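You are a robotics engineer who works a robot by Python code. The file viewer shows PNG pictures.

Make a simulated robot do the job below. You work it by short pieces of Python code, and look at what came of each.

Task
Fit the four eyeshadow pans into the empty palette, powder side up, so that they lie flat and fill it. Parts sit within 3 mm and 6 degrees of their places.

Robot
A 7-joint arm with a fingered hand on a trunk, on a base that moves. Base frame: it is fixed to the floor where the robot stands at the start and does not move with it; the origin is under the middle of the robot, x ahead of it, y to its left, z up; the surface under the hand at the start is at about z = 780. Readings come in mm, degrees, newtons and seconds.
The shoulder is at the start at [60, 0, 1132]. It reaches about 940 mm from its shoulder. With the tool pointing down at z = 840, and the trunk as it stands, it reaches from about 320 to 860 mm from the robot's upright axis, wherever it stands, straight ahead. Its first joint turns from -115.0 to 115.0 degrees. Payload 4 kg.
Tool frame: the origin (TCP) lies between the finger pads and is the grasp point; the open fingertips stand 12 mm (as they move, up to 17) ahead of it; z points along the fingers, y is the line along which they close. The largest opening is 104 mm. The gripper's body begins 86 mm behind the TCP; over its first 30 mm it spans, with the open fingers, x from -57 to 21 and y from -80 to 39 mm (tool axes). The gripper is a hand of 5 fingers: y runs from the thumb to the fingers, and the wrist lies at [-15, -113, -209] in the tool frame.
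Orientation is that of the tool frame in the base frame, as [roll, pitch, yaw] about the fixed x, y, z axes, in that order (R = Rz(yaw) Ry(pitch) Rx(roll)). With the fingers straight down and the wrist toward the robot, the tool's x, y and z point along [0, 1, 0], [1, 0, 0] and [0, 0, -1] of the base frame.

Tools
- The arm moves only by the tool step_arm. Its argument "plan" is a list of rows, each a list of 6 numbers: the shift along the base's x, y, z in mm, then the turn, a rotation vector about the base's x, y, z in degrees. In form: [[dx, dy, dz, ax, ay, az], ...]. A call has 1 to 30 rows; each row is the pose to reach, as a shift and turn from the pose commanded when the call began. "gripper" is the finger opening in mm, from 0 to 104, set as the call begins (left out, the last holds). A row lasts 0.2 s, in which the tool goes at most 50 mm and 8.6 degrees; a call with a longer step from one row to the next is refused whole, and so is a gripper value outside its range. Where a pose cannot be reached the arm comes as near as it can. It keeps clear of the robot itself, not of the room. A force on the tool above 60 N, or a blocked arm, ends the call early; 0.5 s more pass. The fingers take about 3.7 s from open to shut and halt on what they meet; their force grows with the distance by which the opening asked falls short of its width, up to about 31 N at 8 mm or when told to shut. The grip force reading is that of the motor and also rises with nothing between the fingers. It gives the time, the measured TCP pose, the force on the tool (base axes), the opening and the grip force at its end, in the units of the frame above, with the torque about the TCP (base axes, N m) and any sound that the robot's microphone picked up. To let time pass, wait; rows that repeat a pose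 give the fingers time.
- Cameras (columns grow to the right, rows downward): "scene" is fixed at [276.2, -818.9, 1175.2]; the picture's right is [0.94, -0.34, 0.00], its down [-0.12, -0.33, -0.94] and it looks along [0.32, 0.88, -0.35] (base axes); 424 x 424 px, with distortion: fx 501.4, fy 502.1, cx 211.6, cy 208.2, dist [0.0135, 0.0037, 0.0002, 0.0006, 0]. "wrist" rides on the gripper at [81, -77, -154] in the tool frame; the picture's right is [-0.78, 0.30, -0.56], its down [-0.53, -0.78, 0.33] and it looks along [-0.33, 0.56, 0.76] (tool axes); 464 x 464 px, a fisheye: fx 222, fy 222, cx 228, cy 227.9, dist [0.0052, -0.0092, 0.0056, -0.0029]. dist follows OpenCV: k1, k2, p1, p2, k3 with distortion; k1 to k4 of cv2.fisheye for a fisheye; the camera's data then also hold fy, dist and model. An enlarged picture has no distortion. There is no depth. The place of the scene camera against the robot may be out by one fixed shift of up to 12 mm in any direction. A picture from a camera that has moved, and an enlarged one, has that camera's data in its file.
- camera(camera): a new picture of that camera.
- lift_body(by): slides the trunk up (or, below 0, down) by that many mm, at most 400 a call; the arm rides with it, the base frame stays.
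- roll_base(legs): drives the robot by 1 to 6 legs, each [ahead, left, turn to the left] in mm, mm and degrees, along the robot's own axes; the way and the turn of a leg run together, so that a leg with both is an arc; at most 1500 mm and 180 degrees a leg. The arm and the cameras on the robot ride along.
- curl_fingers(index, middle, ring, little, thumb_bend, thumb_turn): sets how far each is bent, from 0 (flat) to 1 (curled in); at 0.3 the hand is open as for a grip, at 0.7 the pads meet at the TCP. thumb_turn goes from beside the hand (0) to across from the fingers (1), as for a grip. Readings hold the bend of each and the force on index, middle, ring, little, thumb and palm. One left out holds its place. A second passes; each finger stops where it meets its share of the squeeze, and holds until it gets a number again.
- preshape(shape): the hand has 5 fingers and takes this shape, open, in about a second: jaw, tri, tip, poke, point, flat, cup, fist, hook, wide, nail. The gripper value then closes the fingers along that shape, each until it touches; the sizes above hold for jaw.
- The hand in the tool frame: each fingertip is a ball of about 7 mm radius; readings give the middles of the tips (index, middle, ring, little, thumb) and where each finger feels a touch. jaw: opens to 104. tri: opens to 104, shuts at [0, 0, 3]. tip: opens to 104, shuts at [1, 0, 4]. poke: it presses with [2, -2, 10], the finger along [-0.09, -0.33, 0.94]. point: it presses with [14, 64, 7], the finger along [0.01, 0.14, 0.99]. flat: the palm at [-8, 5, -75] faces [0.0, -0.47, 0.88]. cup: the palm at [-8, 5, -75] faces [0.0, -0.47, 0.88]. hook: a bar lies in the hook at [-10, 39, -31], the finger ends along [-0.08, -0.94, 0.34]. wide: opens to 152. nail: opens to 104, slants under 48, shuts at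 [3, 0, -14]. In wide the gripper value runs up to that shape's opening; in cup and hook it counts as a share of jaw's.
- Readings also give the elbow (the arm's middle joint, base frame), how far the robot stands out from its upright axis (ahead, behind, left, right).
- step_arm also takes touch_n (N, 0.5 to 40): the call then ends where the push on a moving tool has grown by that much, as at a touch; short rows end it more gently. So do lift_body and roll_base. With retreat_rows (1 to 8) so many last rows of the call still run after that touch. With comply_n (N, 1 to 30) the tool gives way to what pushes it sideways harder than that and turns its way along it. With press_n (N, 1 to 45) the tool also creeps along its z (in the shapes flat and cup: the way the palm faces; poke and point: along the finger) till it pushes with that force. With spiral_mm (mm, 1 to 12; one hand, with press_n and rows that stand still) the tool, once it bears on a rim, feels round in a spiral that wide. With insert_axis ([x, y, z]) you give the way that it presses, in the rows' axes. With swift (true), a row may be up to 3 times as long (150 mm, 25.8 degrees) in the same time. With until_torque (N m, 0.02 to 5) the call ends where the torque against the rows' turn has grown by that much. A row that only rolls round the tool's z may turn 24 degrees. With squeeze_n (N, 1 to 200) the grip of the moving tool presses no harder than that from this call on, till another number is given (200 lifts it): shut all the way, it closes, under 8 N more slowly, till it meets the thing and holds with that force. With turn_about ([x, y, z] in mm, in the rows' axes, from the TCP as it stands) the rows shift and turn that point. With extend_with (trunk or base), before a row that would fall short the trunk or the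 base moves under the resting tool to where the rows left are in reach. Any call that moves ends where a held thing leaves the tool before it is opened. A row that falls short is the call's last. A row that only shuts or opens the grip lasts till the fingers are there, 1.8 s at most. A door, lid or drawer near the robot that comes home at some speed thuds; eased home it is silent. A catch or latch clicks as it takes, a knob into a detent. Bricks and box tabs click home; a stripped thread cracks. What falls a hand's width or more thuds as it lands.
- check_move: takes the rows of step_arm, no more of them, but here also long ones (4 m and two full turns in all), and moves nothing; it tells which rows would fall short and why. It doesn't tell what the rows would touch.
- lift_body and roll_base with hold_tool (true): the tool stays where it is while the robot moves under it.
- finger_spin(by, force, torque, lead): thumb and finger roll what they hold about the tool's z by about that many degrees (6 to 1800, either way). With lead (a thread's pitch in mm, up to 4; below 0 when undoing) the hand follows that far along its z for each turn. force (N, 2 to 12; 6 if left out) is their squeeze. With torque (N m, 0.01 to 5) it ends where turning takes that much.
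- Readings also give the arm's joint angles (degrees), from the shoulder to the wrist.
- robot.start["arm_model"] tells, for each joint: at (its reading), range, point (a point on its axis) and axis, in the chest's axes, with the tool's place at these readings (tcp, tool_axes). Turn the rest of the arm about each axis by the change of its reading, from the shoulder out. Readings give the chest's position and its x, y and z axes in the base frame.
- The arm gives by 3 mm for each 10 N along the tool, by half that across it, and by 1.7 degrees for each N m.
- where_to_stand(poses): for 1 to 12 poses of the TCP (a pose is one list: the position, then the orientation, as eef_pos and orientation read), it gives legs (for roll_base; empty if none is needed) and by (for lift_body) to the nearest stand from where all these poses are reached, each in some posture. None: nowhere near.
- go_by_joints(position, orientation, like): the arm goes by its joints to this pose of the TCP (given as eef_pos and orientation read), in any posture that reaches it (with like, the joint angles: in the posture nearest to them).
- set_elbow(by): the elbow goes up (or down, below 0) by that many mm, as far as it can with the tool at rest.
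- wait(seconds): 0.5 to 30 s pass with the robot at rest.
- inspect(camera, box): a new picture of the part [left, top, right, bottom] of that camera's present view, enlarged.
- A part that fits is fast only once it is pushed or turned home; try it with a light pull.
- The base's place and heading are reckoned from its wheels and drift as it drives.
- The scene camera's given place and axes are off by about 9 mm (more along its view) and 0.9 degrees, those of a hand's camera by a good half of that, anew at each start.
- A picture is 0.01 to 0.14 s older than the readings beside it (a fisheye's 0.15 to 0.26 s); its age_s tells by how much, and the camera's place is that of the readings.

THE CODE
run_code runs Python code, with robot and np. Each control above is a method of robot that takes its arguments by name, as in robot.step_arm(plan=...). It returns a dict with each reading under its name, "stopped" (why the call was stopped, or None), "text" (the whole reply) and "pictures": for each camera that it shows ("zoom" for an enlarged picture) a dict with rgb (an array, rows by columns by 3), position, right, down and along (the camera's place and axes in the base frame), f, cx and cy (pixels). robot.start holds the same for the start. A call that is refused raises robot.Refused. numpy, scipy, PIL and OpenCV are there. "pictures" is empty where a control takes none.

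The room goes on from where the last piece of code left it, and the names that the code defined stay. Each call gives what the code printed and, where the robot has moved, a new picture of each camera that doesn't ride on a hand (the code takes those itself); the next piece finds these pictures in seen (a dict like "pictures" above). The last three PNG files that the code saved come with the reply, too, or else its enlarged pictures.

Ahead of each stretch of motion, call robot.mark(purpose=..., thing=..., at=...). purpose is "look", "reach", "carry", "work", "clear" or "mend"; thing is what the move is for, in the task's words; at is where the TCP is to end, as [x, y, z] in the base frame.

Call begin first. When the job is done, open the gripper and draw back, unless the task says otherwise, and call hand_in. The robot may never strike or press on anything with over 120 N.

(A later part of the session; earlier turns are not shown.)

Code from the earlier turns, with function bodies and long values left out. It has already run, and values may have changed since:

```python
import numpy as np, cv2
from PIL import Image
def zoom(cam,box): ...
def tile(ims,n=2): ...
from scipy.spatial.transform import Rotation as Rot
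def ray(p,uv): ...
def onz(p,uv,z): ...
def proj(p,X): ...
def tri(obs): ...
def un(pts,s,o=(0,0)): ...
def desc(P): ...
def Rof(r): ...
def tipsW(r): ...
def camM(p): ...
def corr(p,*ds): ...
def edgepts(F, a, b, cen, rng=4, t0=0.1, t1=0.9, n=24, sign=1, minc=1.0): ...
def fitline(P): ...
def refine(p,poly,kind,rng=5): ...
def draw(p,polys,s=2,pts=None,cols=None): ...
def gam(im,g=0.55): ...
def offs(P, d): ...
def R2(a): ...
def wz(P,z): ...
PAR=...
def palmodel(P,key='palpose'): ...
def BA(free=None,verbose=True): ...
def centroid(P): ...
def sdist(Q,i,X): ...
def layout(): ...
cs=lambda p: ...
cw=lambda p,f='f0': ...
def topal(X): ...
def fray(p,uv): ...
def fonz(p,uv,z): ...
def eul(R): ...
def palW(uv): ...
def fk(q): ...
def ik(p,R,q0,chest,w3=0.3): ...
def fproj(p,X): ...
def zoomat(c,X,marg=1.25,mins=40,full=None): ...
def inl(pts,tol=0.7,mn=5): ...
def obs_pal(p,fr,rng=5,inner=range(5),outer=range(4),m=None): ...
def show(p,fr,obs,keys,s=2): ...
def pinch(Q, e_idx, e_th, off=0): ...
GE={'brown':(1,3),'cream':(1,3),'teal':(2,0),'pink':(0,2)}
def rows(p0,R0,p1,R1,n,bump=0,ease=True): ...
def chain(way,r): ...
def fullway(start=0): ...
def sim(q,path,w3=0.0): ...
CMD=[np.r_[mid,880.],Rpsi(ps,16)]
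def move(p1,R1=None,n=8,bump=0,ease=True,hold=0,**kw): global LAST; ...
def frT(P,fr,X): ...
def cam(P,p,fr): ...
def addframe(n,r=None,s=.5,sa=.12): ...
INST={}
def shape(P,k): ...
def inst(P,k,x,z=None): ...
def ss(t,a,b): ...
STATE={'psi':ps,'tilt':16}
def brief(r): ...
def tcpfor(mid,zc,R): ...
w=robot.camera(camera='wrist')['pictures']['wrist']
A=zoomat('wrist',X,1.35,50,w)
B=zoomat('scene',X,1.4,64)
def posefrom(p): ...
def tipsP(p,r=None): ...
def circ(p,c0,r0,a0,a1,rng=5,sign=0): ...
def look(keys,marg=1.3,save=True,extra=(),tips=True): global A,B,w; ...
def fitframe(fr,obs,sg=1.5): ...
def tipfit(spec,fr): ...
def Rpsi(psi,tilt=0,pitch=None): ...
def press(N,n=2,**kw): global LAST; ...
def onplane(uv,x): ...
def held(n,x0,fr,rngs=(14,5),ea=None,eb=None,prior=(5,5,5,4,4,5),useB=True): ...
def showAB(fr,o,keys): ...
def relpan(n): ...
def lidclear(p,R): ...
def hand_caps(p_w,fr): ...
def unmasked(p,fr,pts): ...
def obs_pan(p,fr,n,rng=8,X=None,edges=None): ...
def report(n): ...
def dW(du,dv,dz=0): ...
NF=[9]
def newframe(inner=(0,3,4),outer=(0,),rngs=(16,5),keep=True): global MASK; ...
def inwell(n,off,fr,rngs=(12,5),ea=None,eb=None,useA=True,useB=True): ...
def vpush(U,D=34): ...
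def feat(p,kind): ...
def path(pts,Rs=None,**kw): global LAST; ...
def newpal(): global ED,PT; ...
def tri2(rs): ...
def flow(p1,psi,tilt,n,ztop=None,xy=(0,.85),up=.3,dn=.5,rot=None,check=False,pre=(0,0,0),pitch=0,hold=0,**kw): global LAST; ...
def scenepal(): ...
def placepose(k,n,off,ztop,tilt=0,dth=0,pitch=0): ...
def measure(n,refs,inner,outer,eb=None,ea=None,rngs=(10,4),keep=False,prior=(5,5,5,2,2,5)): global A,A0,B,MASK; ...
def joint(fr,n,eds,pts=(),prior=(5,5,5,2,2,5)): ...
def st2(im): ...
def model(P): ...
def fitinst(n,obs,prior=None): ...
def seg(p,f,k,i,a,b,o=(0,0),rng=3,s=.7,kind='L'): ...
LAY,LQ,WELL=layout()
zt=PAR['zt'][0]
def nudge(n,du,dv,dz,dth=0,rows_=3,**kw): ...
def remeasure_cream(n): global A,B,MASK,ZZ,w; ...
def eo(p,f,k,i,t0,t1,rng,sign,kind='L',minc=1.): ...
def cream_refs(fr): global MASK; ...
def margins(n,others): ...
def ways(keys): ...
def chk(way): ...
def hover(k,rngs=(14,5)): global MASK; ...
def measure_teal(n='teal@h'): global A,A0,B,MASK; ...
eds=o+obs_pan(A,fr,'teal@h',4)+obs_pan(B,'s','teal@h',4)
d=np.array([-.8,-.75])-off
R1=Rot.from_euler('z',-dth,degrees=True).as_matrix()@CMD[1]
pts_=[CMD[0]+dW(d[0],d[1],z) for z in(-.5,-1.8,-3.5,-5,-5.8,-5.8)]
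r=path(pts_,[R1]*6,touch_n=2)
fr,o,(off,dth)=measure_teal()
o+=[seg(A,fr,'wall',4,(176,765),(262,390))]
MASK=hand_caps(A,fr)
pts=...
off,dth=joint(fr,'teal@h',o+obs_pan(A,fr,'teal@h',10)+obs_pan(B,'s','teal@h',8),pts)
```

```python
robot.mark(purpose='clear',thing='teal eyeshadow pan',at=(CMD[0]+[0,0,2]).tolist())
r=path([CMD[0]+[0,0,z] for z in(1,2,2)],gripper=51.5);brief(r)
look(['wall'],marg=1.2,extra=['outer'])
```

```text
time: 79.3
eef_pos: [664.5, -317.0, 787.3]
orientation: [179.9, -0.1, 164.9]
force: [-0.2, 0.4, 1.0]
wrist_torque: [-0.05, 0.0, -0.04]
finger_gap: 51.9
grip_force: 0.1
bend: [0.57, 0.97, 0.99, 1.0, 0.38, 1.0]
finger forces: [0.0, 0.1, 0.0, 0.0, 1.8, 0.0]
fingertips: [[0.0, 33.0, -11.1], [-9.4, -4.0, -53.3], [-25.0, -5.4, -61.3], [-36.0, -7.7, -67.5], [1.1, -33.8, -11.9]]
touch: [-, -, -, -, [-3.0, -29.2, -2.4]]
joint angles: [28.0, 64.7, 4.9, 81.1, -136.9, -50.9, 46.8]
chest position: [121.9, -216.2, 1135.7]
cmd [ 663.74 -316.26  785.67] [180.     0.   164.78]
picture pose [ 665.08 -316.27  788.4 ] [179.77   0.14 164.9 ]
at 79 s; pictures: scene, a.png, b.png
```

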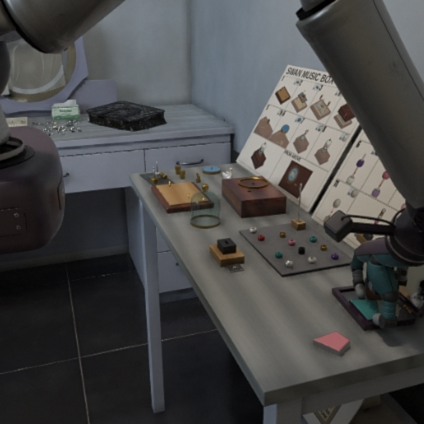

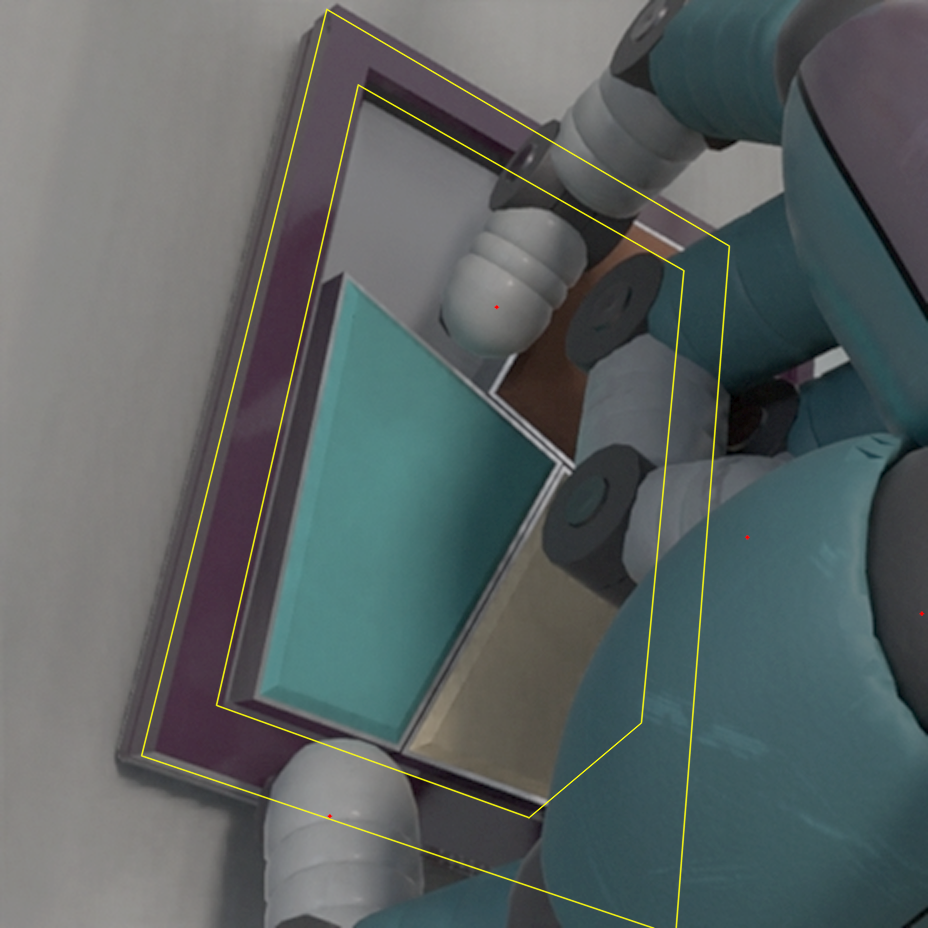

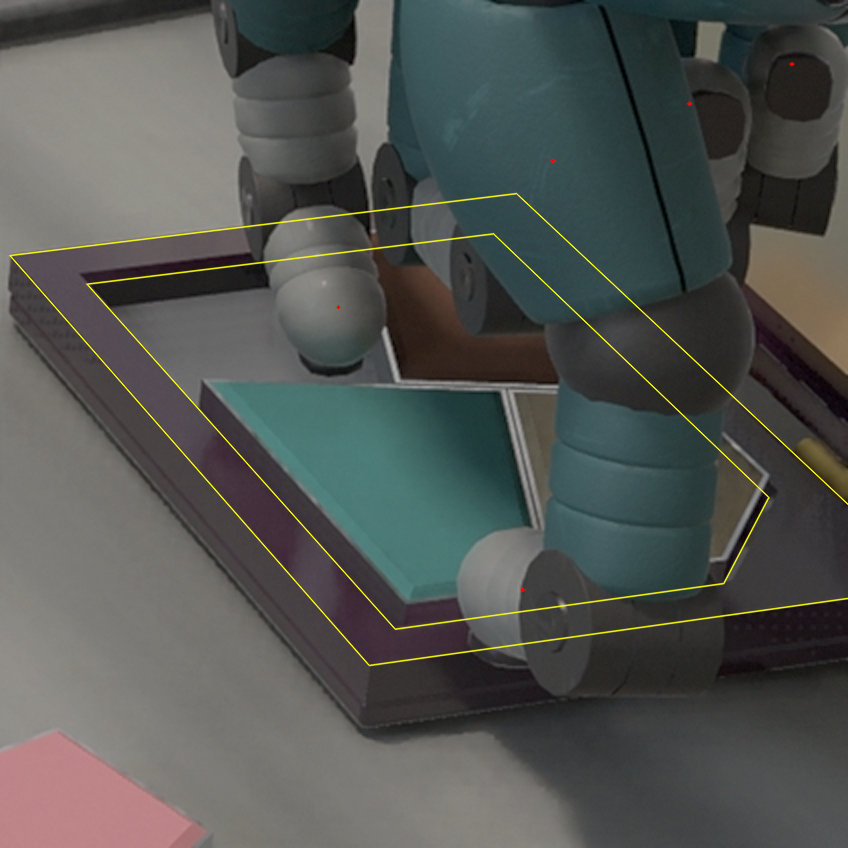

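```python
INST.pop('teal@h');PAR.pop('teal@h')
fr='f%d'%NF[0];NF[0]+=1;addframe(fr,s=1,sa=.2);A0=A
for rng in(12,4):
    MASK=hand_caps(A,fr)
    o=eo(A0,fr,'outer',0,.04,.4,rng,-1)+eo(A0,fr,'floor',0,.08,.35,rng,1)+eo(A0,fr,'wall',4,.7,.92,rng,1)+obs_pan(A0,fr,'cream@p',rng,edges=[2,3])+obs_pan(A0,fr,'brown@p',rng,edges=[3]);fitframe(fr,o,1.)
o2=held('teal@t',np.r_[palW(LAY['teal'][:2]+[-.3,-.3]),zt+12.3,0,0,170.3],fr,(8,4));report('teal@t');INST.pop('teal@t');PAR.pop('teal@t')
o2=inwell('teal@p',[-.3,-.3],fr,(8,4));margins('teal@p',['brown@p','cream@p'])
showAB(fr,o+o2,['teal@p_o','wall'])
INST['pink@q']=('pink','well');PAR['pink@q']=np.r_[palW(LAY['pink'][:2]+[-1,1]),LAY['pink'][2]+PAR['palpose'][2]];margins('pink@q',['brown@p','teal@p']);INST.pop('pink@q');PAR.pop('pink@q')
TP=frT(PAR,fr,tipsP(A));print('tips',topal(TP[0]),topal(TP[4]))
m=model(PAR)
for ge in((0,2),(1,3)): print(pinch(m['pink_o'][:,:2],*ge),pinch(LQ['pink'],*ge))
```

```text
f24 [-0.25 -0.13 -2.01  0.1   0.11 -0.11] rms 0.3736951057459734
f24 [-0.26 -0.15 -1.98  0.09  0.08 -0.12] rms 0.3669269191890071
teal@t [ 664.26 -313.    793.13    0.31    0.44  170.55] rms 0.28 [('f24', 0, 15), ('f24', 1, 28), ('f24', 2, 28), ('f24', 3, 28), ('s', 0, 6), ('s', 1, 28), ('s', 2, 25)]
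teal@t [ 664.25 -313.01  793.14    0.3     0.45  170.55] rms 0.28 [('f24', 0, 15), ('f24', 1, 28), ('f24', 2, 28), ('f24', 3, 28), ('s', 0, 5), ('s', 1, 28), ('s', 2, 25)]
teal@t bottom centroid offset (u,v) [ 0.06 -0.46] dtheta 0.22 bottom z [4.95 5.11 5.34 4.98]
corner offsets [ 0.16 -0.44  0.16 -0.51 -0.04 -0.51  0.   -0.37]
teal@p [ 664.21 -313.05  170.36] rms 0.38 [('f24', 0, 15), ('f24', 1, 28), ('f24', 2, 28), ('f24', 3, 28), ('s', 0, 6), ('s', 1, 28), ('s', 2, 25)]
teal@p [ 664.21 -313.05  170.36] rms 0.38 [('f24', 0, 15), ('f24', 1, 28), ('f24', 2, 28), ('f24', 3, 28), ('s', 0, 5), ('s', 1, 28), ('s', 2, 25)]
teal@p bottom centroid offset (u,v) [ 0.08 -0.53] dtheta 0.03 bottom z [5.22 5.22 5.22 5.22]
corner offsets [ 0.09 -0.53  0.09 -0.54  0.06 -0.54  0.07 -0.52]
margins {'wall3': 0.42, 'wall4': 1.04, 'brown@p': 0.77, 'cream@p': 0.44}
margins {'wall4': 0.09, 'wall0': -0.03, 'brown@p': 2.18, 'teal@p': 1.1}
tips [21.23 56.24 16.73] [10.16 -9.65 17.18]
(np.float64(109.79027832342587), array([ 585.02, -357.45]), np.float64(30.791788313320264), array([ 578.46, -343.08]), array([ 588.88, -372.05])) (np.float64(-10.3214093173074), array([15.68, 66.85]), np.float64(30.79178831332133), array([31.4 , 65.32]), array([ 1.11, 70.84]))
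(np.float64(21.85655510114578), array([ 584.63, -357.41]), np.float64(33.786826849420414), array([ 600.24, -350.01]), array([ 568.88, -362.59])) (np.float64(-98.25513253958748), array([15.91, 67.16]), np.float64(33.78682684942125), array([14.47, 49.95]), array([19.33, 83.39]))
at 79 s; pictures: a.png, b.png
```

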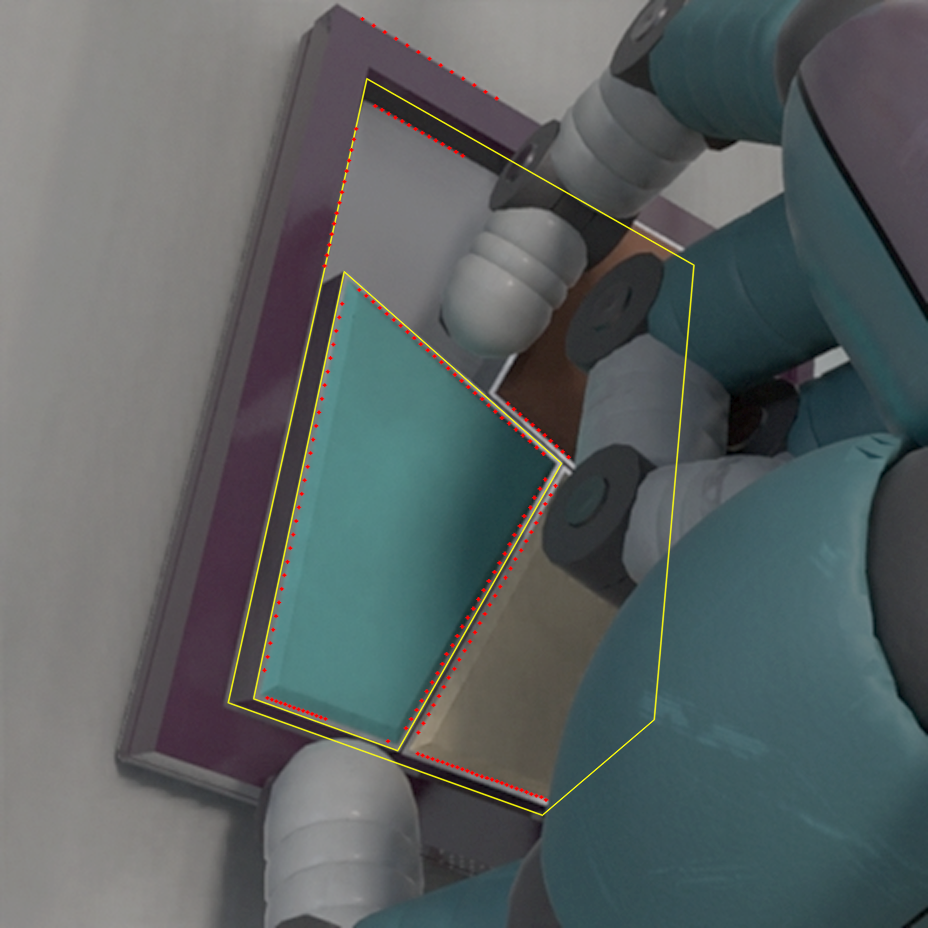

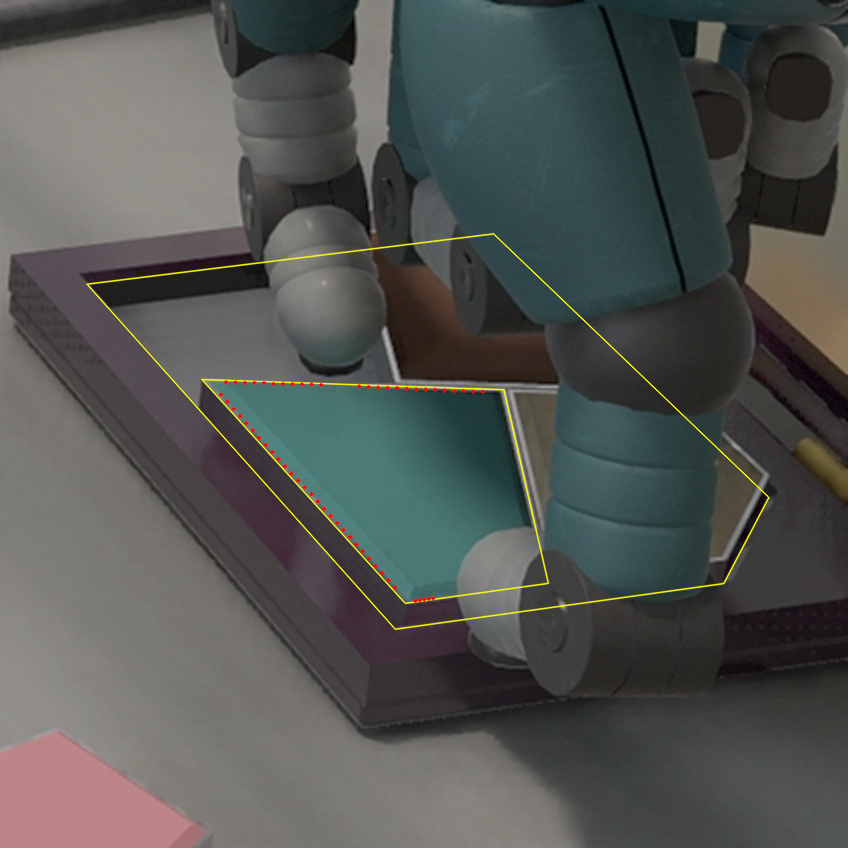

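```python
ps,mid,wd,ca,cb=pinch(m['pink_o'][:,:2],*GE['pink'])
gt=np.r_[mid,787]-Rpsi(ps)@[2.0,-.4,0]
pk=np.r_[gt[:2],773];pkl=np.r_[palW(LAY['pink'][:2]),785]
way=[(CMD[0]+(pk-CMD[0])*s+[0,0,20],75+(ps-75)*s,0) for s in np.linspace(0,1,5)]+[(pk,ps,0)]+[(pk+(pkl-pk)*s+[0,0,20],ps+(-17-ps)*s,0) for s in np.linspace(0,1,20)]+[(pkl,-17,0)]
t_=chk(way);print(t_)
kw=dict(n=9,ztop=803,up=.3,dn=.62,xy=(.12,.95),hold=1)
if t_.startswith('every') and flow(gt,ps,0,check=True,**kw):
    robot.mark(purpose='reach',thing='pink eyeshadow pan',at=[float(gt[0]),float(gt[1]),774.])
    r=flow(gt,ps,0,gripper=44,**kw);brief(r)
    frp,op,TP=hover('pink');print(mid)
    Z=zoomat('scene',model(PAR)['outer'],1.1);Image.fromarray(gam(show(Z,'s',[],['wall','outer','brown@p_o','cream@p_o','teal@p_o']),.7)).save('c.png')
```

```text
every row is in reach
max step 17.20254122280688 5.513085132863438
every row is in reach
fingertips at the last pose, as now bent (base frame): [[575.0, -325.0, 799.0], [597.0, -357.0, 841.0], [613.0, -353.0, 849.0], [624.0, -350.0, 855.0], [598.0, -388.0, 800.0]]
time: 81.7
eef_pos: [586.6, -355.9, 788.7]
orientation: [180.0, -0.1, -160.2]
force: [-0.6, 0.1, -0.2]
wrist_torque: [-0.03, 0.01, 0.02]
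finger_gap: 44.0
grip_force: 0.1
bend: [0.62, 0.93, 0.95, 0.96, 0.4, 1.0]
finger forces: [0.1, 0.0, 0.0, 0.0, 0.1, 0.0]
fingertips: [[0.9, 29.0, -14.3], [-8.4, -3.8, -47.0], [-24.8, -6.9, -55.6], [-36.4, -8.3, -61.5], [0.7, -29.8, -15.6]]
joint angles: [20.9, 65.2, -10.4, 80.3, -144.2, -69.8, 19.2]
chest position: [122.2, -215.9, 1135.5]
cmd [ 586.77 -356.4   787.  ] [-180.      0.   -160.21]
picture pose [ 587.3  -357.32  788.03] [-179.92   -0.05 -160.27]
f25 [ 0.16  0.36  0.09 -0.01 -0.06 -0.03] rms 0.1764615409830359
f25 [ 0.16  0.36  0.09 -0.01 -0.06 -0.03] rms 0.17578349135260224
tips [ 576.83 -329.93  802.36  596.83 -385.22  803.77] [ 586.83 -357.58  803.06] tcp-cmd [ 0.69 -0.56  1.11]
[ 585.02 -357.45]
at 82 s; pictures: scene, a.png, b.png, c.png
```

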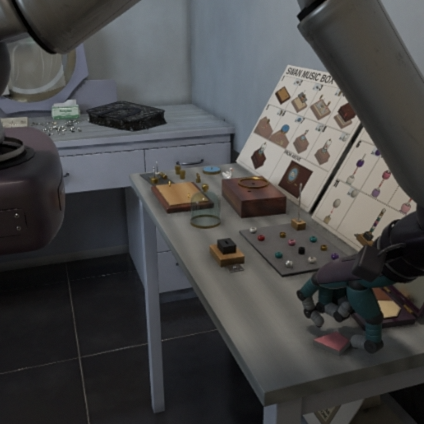

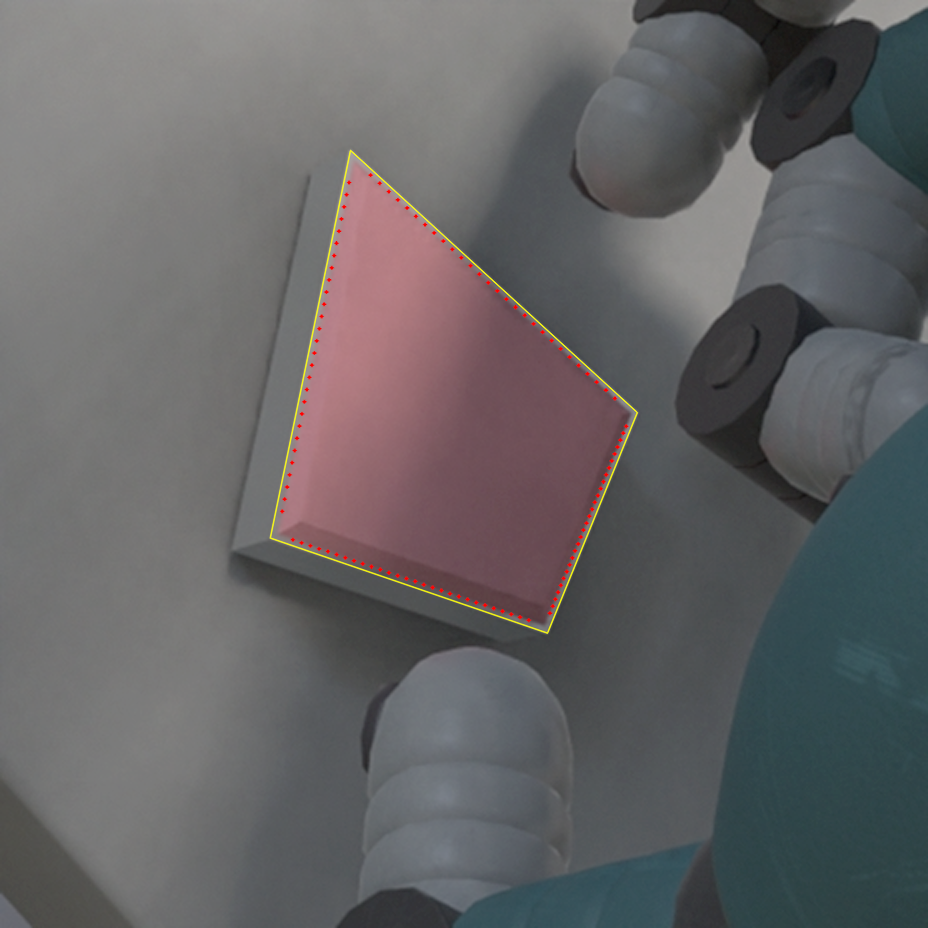

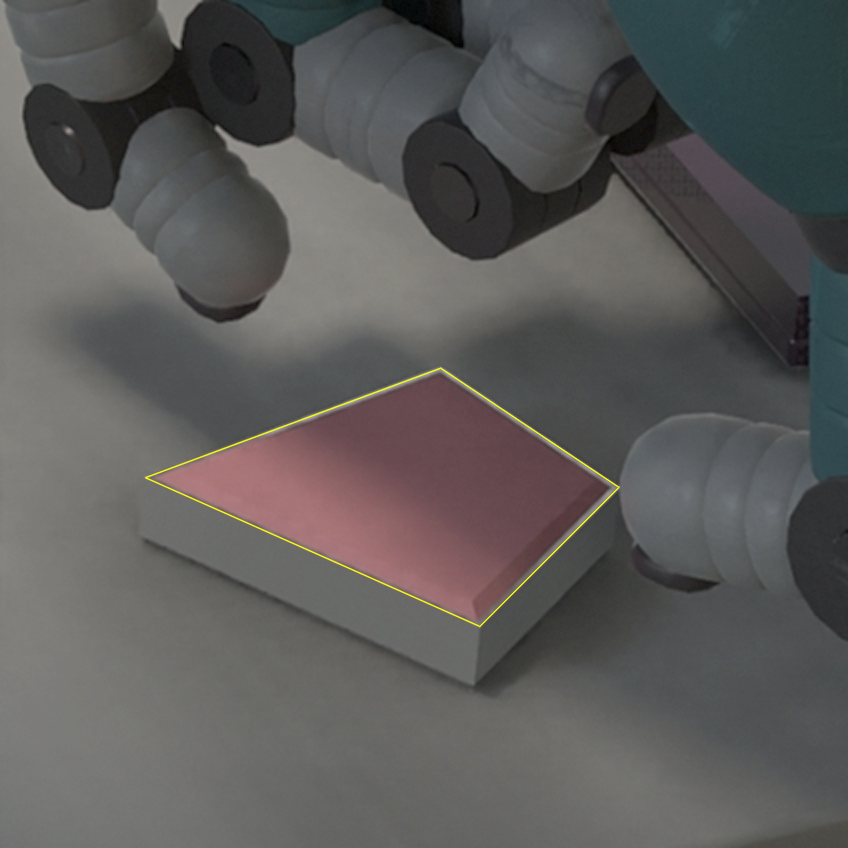

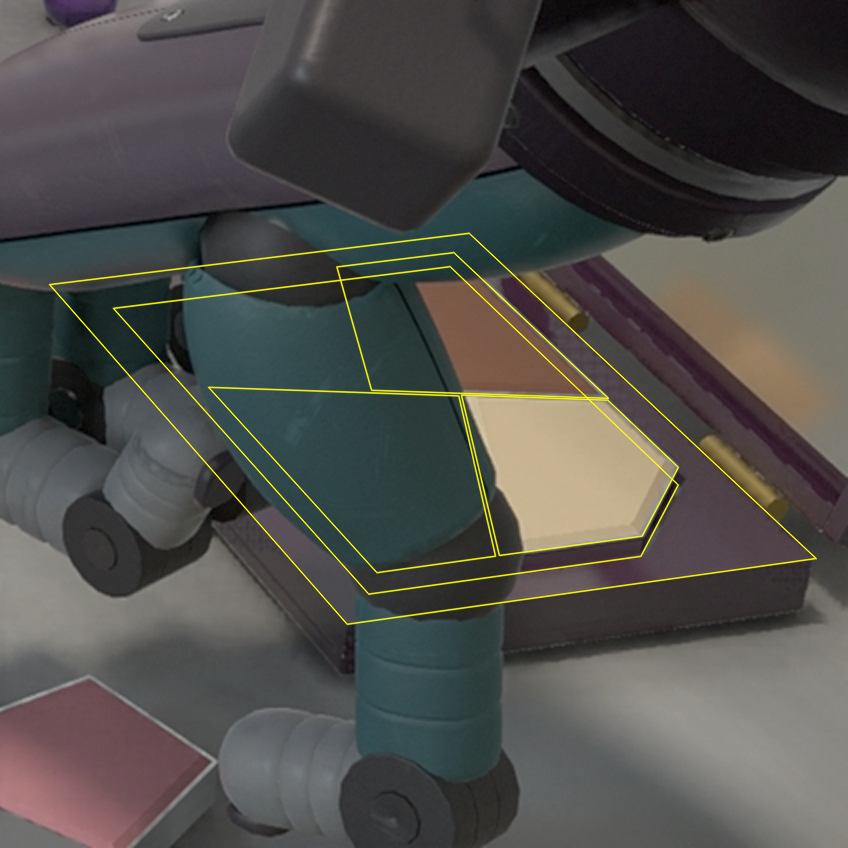

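```python
r=move(np.r_[CMD[0][:2]+[-.4,.6],773.8],n=4,gripper=38,touch_n=3);brief(r)
ok=r['eef_pos'][2]<778
if ok and min(r['finger forces'][0],r['finger forces'][4])<0.5:
    r=press(3,n=3);brief(r)
if ok and r['finger forces'][0]+r['finger forces'][4]>0.8:
    r=press(3,n=2,gripper=0,squeeze_n=5);brief(r)
    if 24.5<r['finger_gap']<31:
        CMD[0][2]=r['eef_pos'][2]-1.9;tgt=palW(LAY['pink'][:2])
        robot.mark(purpose='carry',thing='pink eyeshadow pan',at=[float(tgt[0]),float(tgt[1]),785.])
        r=move(CMD[0]+[0,0,24],n=3,ease=False);brief(r)
INST['pink@h']=('pink','free');PAR['pink@h']=np.r_[centroid(m['pink_o']),zt+29,0,0,0]
look(['pink@h'],marg=1.5,save=False)
fr='f%d'%NF[0];NF[0]+=1;addframe(fr);MASK=hand_caps(A,fr)
o=held('pink@h',PAR['pink@h'],fr,(16,5),prior=(5,5,2,3,3,5));showAB(fr,o,['pink@h_o','pink@h_b'])
```

```text
time: 83.1
eef_pos: [587.2, -356.1, 776.0]
orientation: [180.0, -0.1, -160.2]
force: [0.0, 0.1, -0.8]
wrist_torque: [-0.01, -0.04, 0.0]
finger_gap: 38.1
grip_force: 0.0
bend: [0.65, 0.93, 0.95, 0.96, 0.45, 1.0]
finger forces: [0.0, 0.1, 0.0, 0.1, 0.1, 0.0]
fingertips: [[2.8, 27.1, -13.4], [-8.4, -3.8, -47.0], [-24.8, -6.9, -55.6], [-35.5, -8.3, -61.9], [2.7, -26.7, -14.9]]
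joint angles: [21.0, 66.9, -10.3, 79.5, -143.7, -69.0, 18.8]
chest position: [122.2, -215.9, 1135.5]
cmd [ 586.37 -355.8   773.8 ] [-180.      0.   -160.21]
time: 83.9
eef_pos: [586.2, -355.4, 773.1]
orientation: [179.9, -0.1, -160.2]
force: [0.4, 0.3, 1.8]
mean force: [0.2, 0.2, 0.5]
wrist_torque: [0.04, -0.01, -0.01]
finger_gap: 37.6
grip_force: 0.0
bend: [0.66, 0.93, 0.95, 0.96, 0.45, 1.0]
finger forces: [1.8, 0.1, 0.1, 0.0, 0.0, 0.1]
fingertips: [[1.9, 25.6, -13.7], [-8.4, -3.8, -47.0], [-24.8, -6.9, -55.6], [-35.5, -8.3, -61.9], [2.7, -26.7, -14.9]]
touch: [[5.5, 23.1, -6.3], -, -, -, -]
joint angles: [20.9, 67.2, -10.3, 79.5, -143.6, -68.8, 18.7]
chest position: [122.1, -215.8, 1135.6]
cmd [ 586.37 -355.8   773.8 ] [-180.      0.   -160.21]
time: 85.6
eef_pos: [586.6, -355.4, 772.6]
orientation: [179.9, -0.1, -160.2]
force: [0.0, 0.5, 2.9]
mean force: [-0.22, 0.71, 2.41]
wrist_torque: [-0.04, 0.05, 0.01]
finger_gap: 26.6
grip_force: 5.4
bend: [0.71, 0.98, 1.0, 1.0, 0.5, 1.0]
finger forces: [6.6, 0.0, 0.1, 0.0, 5.5, 0.1]
fingertips: [[3.3, 20.7, -13.4], [-8.8, -3.2, -54.0], [-24.5, -6.7, -62.6], [-35.8, -8.2, -67.7], [2.4, -20.8, -15.1]]
touch: [[3.9, 15.0, -11.4], -, -, -, [4.7, -16.2, -11.0]]
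joint angles: [20.9, 67.3, -10.3, 79.3, -143.6, -68.8, 18.8]
chest position: [122.0, -215.8, 1135.6]
cmd [ 586.37 -355.8   773.8 ] [-180.      0.   -160.21]
time: 86.7
eef_pos: [587.2, -354.8, 795.5]
orientation: [180.0, -0.1, -160.2]
force: [-0.2, -0.2, -0.9]
wrist_torque: [0.01, 0.01, 0.0]
finger_gap: 24.8
grip_force: 2.4
bend: [0.71, 0.98, 0.99, 1.0, 0.5, 1.0]
finger forces: [3.6, 0.1, 0.0, 0.0, 3.5, 0.1]
fingertips: [[2.4, 20.1, -13.1], [-9.1, -4.4, -54.4], [-24.8, -6.4, -61.9], [-36.1, -6.5, -67.6], [2.4, -20.8, -15.1]]
touch: [[3.2, 15.2, -12.4], -, -, -, [4.4, -14.5, -12.4]]
joint angles: [20.3, 64.2, -11.0, 80.9, -143.8, -70.4, 19.3]
chest position: [122.1, -215.8, 1135.5]
cmd [ 586.37 -355.8   794.7 ] [-180.      0.   -160.21]
picture pose [ 588.78 -355.65  796.26] [-179.99   -0.02 -160.31]
pink@h [ 584.76 -354.78  808.75   -0.74   -0.18   -0.37] rms 1.56 [('f26', 0, 15), ('f26', 1, 28), ('f26', 2, 9), ('f26', 3, 28), ('s', 0, 12), ('s', 1, 24), ('s', 2, 7), ('s', 3, 28)]
pink@h [ 584.82 -354.84  808.72   -0.56   -0.06   -0.29] rms 1.51 [('f26', 0, 15), ('f26', 1, 28), ('f26', 2, 9), ('f26', 3, 28), ('s', 0, 12), ('s', 1, 24), ('s', 2, 4), ('s', 3, 28)]
at 87 s; pictures: scene, a.png, b.png
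```

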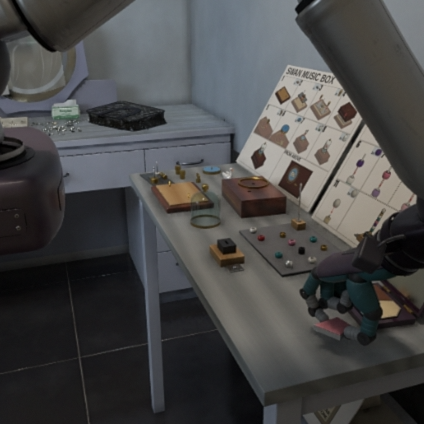

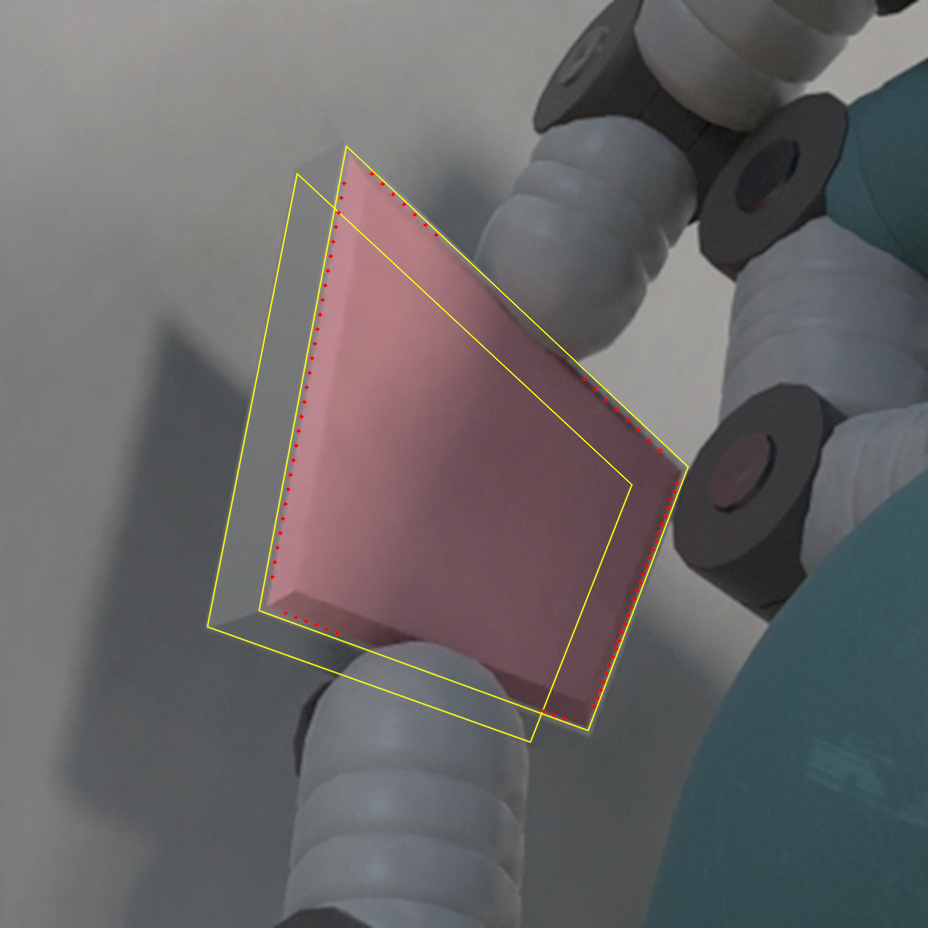

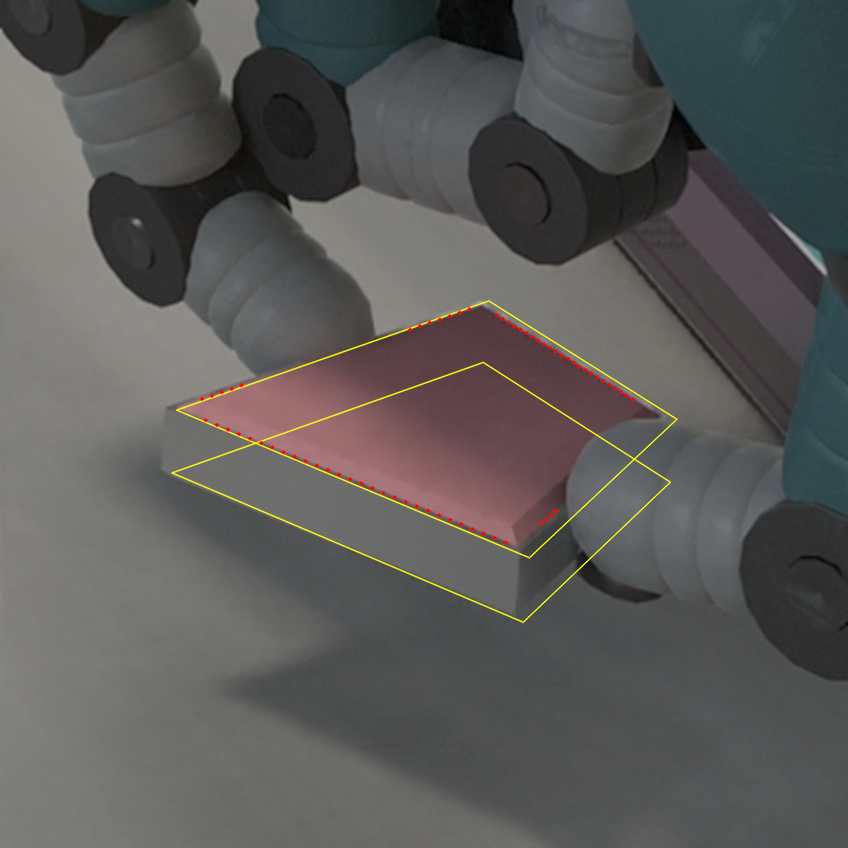

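```python
joint(fr,'pink@h',o)
TP=frT(PAR,fr,tipsP(A));print('tip height over pan top',TP[[0,4],2]-PAR['pink@h'][2])
OFFP=np.array([-.6,.8])
pf,psi=placepose('pink','pink@h',OFFP,zt+16.5+7.1,0,pitch=1.5);print(pf,psi,lidclear(pf-[0,0,5],Rpsi(psi)))
kw=dict(n=20,ztop=797,up=.2,dn=.75,xy=(0,.92),rot=(0,.95),hold=2,pitch=1.5)
if flow(pf,psi,0,check=True,**kw):
    r=flow(pf,psi,0,**kw);brief(r)
    rv=Rot.from_matrix(Rpsi(psi,0,1.5)@Rpsi(psi,0).T).as_rotvec(degrees=True)
    PAR['pink@h']=np.r_[palW(LAY['pink'][:2]+OFFP),zt+23.6,rv[:2],LAY['pink'][2]+PAR['palpose'][2]]
    look(['wall'],marg=1.25,extra=['pink@h','outer','brown@p','cream@p','teal@p'])
```

```text
f26 [  -1.31    0.3    -0.72    0.02   -0.03   -0.01  582.73 -356.27  810.41   -1.65    0.21   -0.67] sd [0.82 1.15 0.92 0.24 0.18 0.23]
[('f26', 'pink@h', 0, -0.0), ('f26', 'pink@h', 1, -0.0), ('f26', 'pink@h', 2, -0.0), ('f26', 'pink@h', 3, -0.0), ('s', 'pink@h', 0, -0.0), ('s', 'pink@h', 1, -0.0), ('s', 'pink@h', 2, 0.0), ('s', 'pink@h', 3, -0.1)] []
pink@h bottom centroid offset (u,v) [-77.71 -93.53] dtheta 126.07 bottom z [22.16 21.84 22.51 23.02]
corner offsets [-123.72 -101.03  -72.59  -54.26  -40.97  -84.19  -64.85 -131.01]
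tip height over pan top [-1.76  0.24]
[ 668.83 -275.02  788.85] -16.282991717686457 [43.32 40.42 83.06 63.83 92.37 35.97  4.24 13.87  7.28  4.82]
max step 9.390791488675651 7.8071567713056025
every row is in reach
fingertips at the last pose, as now bent (base frame): [[689.0, -278.0, 804.0], [662.0, -282.0, 844.0], [655.0, -296.0, 852.0], [651.0, -307.0, 857.0], [649.0, -267.0, 804.0]]
time: 91.1
eef_pos: [668.9, -275.3, 789.9]
orientation: [178.2, 0.1, 73.7]
force: [0.3, 0.5, -0.3]
mean force: [-0.21, 0.02, 0.12]
wrist_torque: [0.03, -0.01, 0.0]
finger_gap: 25.0
grip_force: 4.2
bend: [0.71, 0.97, 0.99, 1.0, 0.5, 1.0]
finger forces: [3.2, 0.0, 0.1, 0.0, 3.4, 0.0]
fingertips: [[1.9, 19.7, -14.0], [-9.9, -3.8, -53.6], [-24.9, -5.9, -61.3], [-36.1, -6.5, -67.6], [2.1, -22.0, -14.4]]
touch: [[2.8, 13.2, -13.9], -, -, -, [3.8, -15.8, -12.6]]
joint angles: [-6.6, 56.2, -14.4, 111.4, -0.9, -24.1, 19.8]
chest position: [123.6, -216.1, 1133.1]
cmd [ 668.83 -275.02  788.85] [178.5    0.    73.72]
picture pose [ 670.13 -275.29  790.2 ] [178.21   0.09  73.73]
at 91 s; pictures: scene, a.png, b.png
```

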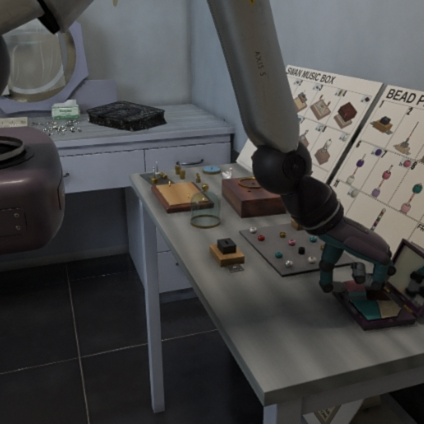

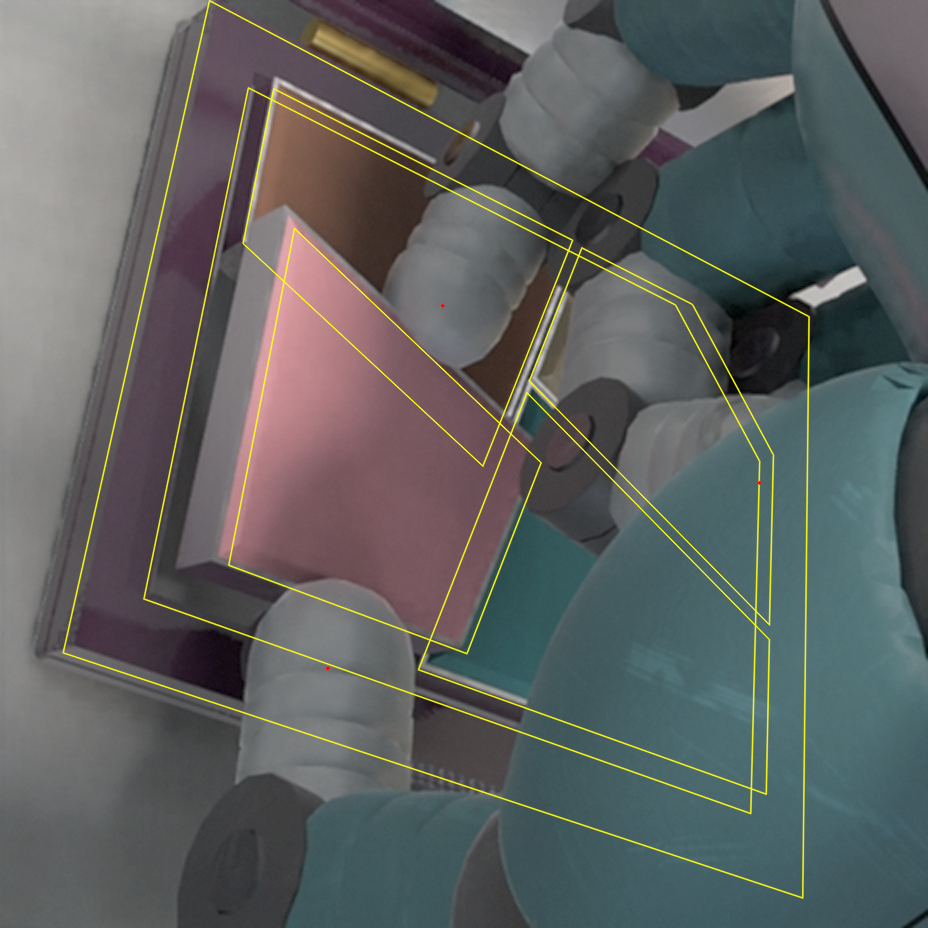

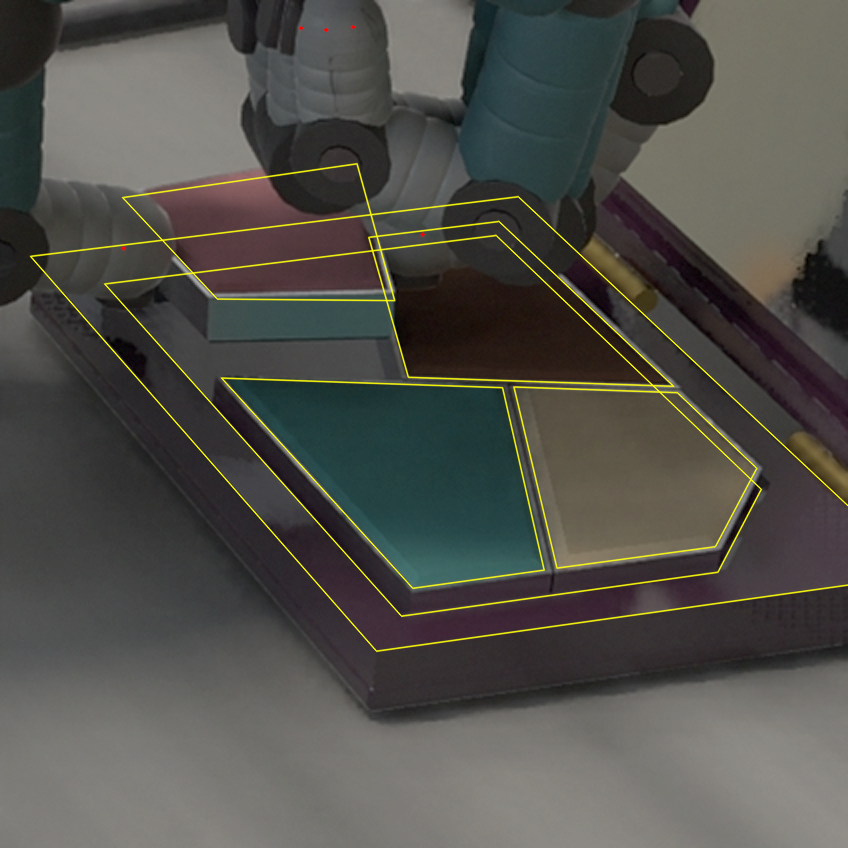

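```python
def measure_pink(n='pink@h'):
    global A,B,MASK,A0
    look(['wall'],marg=1.25,save=False);A0=A
    fr='f%d'%NF[0];NF[0]+=1;addframe(fr,s=1,sa=.2);m=model(PAR)
    X=np.vstack([m[n+'_o'],wz(palW(LQ['pink']),zt+8)]);A=zoomat('wrist',X,1.3,50,w);B=zoomat('scene',X,1.1,50)
    for rng in(12,4):
        MASK=hand_caps(A,fr)
        o=eo(A0,fr,'brown@p',2,.05,.45,rng,1,'brown',2)+eo(A0,fr,'brown@p',1,.3,.95,rng,1,'brown',2)+eo(A0,fr,'brown@p',3,.28,.6,rng,1,'brown',2)+eo(A,fr,'teal@p',1,.75,.96,rng,1,'teal',2)
        fitframe(fr,o,1.)
    o+=eo(A,fr,'wall',0,.1,.55,3,1,'floor',.3)
    MASK=hand_caps(A,fr)
    TP=frT(PAR,fr,tipsP(A));print('tips',topal(TP[0]),topal(TP[4]),'tcp-cmd',frT(PAR,fr,posefrom(A)[0])-CMD[0])
    o2=held(n,PAR[n],fr,(14,4),eb=[1,3],prior=(5,5,5,2,2,5));showAB(fr,o+o2,[n+'_o',n+'_b','wall','teal@p_o','brown@p_o'])
    out=report(n);margins(n,['brown@p','teal@p']);return fr,o,o2,out
PAR['pink@h'][:3]+=[.3,1.2,0]
fr,o,o2,(off,dth)=measure_pink()
```

```text
picture pose [ 670.13 -275.29  790.2 ] [178.21   0.09  73.73]
f27 [-0.89  0.84  0.22  0.01 -0.04 -0.03] rms 0.24413678451023793
f27 [-0.89  0.83  0.21  0.01 -0.04 -0.03] rms 0.24624391994632794
tips [35.16 64.51 24.06] [-5.91 71.71 23.13] tcp-cmd [0.41 0.56 1.57]
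pink@h [ 670.31 -270.03  804.71   -1.39   -3.59 -126.22] rms 0.4 [('f27', 0, 16), ('f27', 1, 23), ('f27', 2, 10), ('f27', 3, 28), ('s', 1, 28), ('s', 3, 15)]
pink@h [ 670.31 -270.02  804.71   -1.39   -3.6  -126.22] rms 0.38 [('f27', 0, 15), ('f27', 1, 22), ('f27', 2, 10), ('f27', 3, 28), ('s', 1, 28), ('s', 3, 14)]
pink@h bottom centroid offset (u,v) [-0.22  2.35] dtheta 0.53 bottom z [17.79 17.54 15.89 15.38]
corner offsets [-0.4   2.55 -0.05  2.42 -0.06  2.19 -0.31  2.19]
margins {'wall4': 0.8, 'wall0': -1.55, 'brown@p': 1.92, 'teal@p': 2.52}
at 91 s; pictures: a.png, b.png
```

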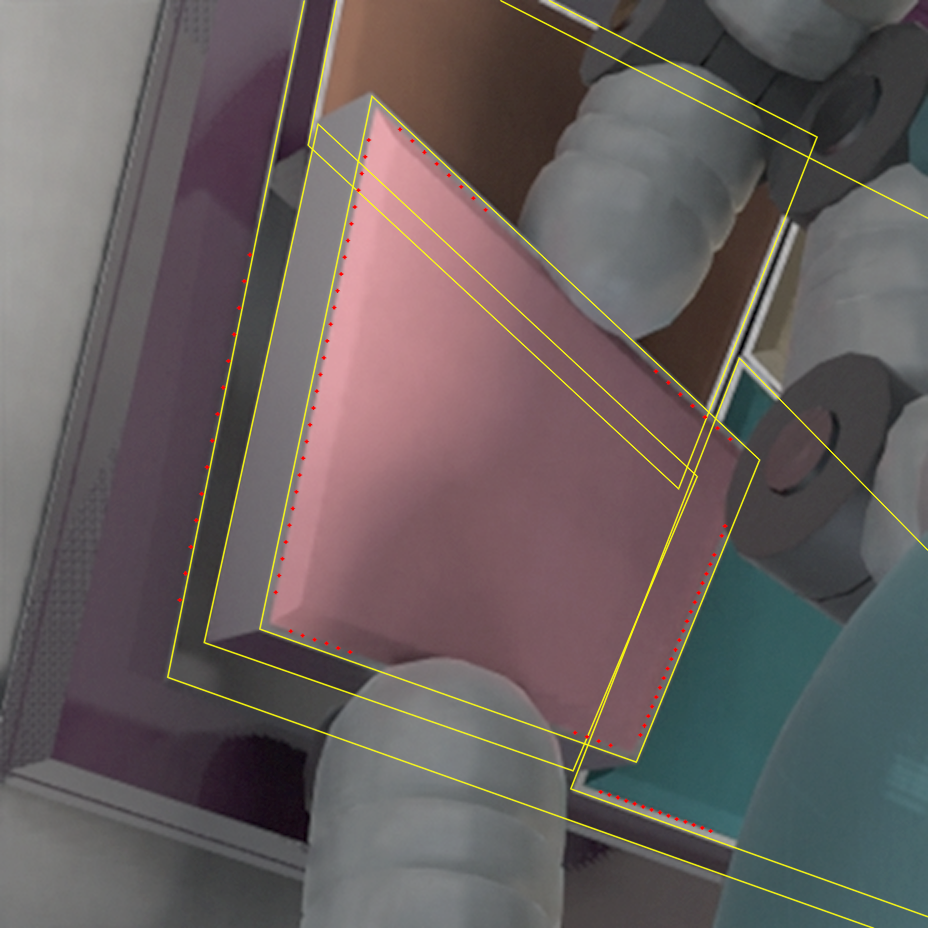

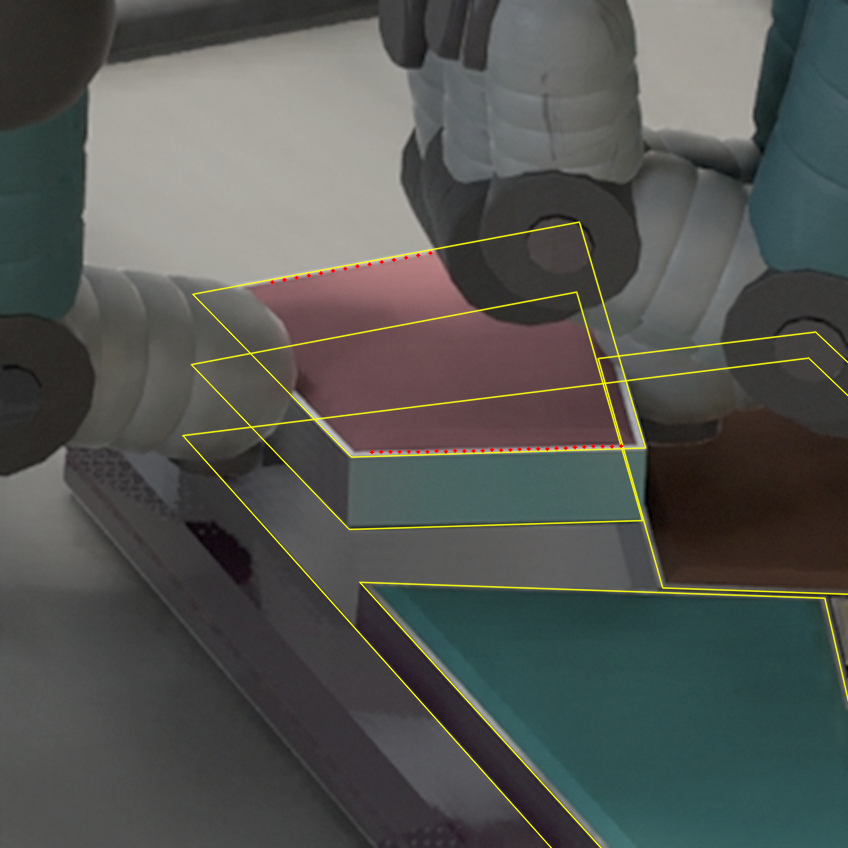

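```python
d=np.array([-.45,.95])-off
R1=Rot.from_euler('z',-dth,degrees=True).as_matrix()@CMD[1]
pts_=[CMD[0]+dW(d[0],d[1],z) for z in(-.8,-2.2,-3.1,-3.1)]
r=path(pts_,[R1]*4,touch_n=2);STATE['psi']-=dth;brief(r)
PAR['pink@h'][:3]+=dW(d[0],d[1],-3.1);PAR['pink@h'][5]-=dth
fr,o,o2,(off,dth)=measure_pink()
```

```text
time: 92.1
eef_pos: [669.5, -274.9, 786.8]
orientation: [178.3, 0.0, 73.2]
force: [-0.3, -0.2, -0.7]
wrist_torque: [0.01, 0.02, 0.0]
finger_gap: 25.0
grip_force: 3.1
bend: [0.71, 0.97, 0.99, 1.0, 0.5, 1.0]
finger forces: [3.3, 0.0, 0.0, 0.0, 3.3, 0.0]
fingertips: [[1.9, 19.7, -14.0], [-9.9, -3.8, -53.6], [-24.9, -5.9, -61.3], [-36.1, -6.5, -67.6], [2.1, -22.0, -14.4]]
touch: [[2.8, 13.6, -14.5], -, -, -, [3.2, -16.4, -13.0]]
joint angles: [-6.7, 56.8, -14.6, 111.2, -0.4, -24.3, 19.9]
chest position: [123.6, -216.1, 1133.1]
cmd [ 668.44 -276.39  785.75] [178.5    0.    73.19]
picture pose [ 668.75 -276.08  786.13] [178.4    0.15  73.24]
f28 [-0.13  0.04  1.65  0.   -0.06 -0.02] rms 0.30333745881803664
f28 [-0.12  0.03  1.64  0.   -0.05 -0.02] rms 0.29368692589969236
tips [34.76 62.72 21.35] [-6.24 70.26 20.55] tcp-cmd [0.19 0.34 2.02]
pink@h [ 670.01 -271.93  801.51   -1.38   -3.53 -126.62] rms 0.61 [('f28', 0, 15), ('f28', 1, 23), ('f28', 2, 10), ('f28', 3, 28), ('s', 1, 28), ('s', 3, 14)]
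pink@h [ 670.01 -271.93  801.5    -1.38   -3.52 -126.62] rms 0.6 [('f28', 0, 15), ('f28', 1, 23), ('f28', 2, 10), ('f28', 3, 28), ('s', 1, 28), ('s', 3, 14)]
pink@h bottom centroid offset (u,v) [-0.3   0.42] dtheta 0.13 bottom z [14.57 14.32 12.71 12.21]
corner offsets [-0.37  0.47 -0.28  0.44 -0.24  0.38 -0.29  0.37]
margins {'wall4': 0.83, 'wall0': 0.53, 'brown@p': 1.4, 'teal@p': 0.72}
at 92 s; pictures: scene, a.png, b.png
```

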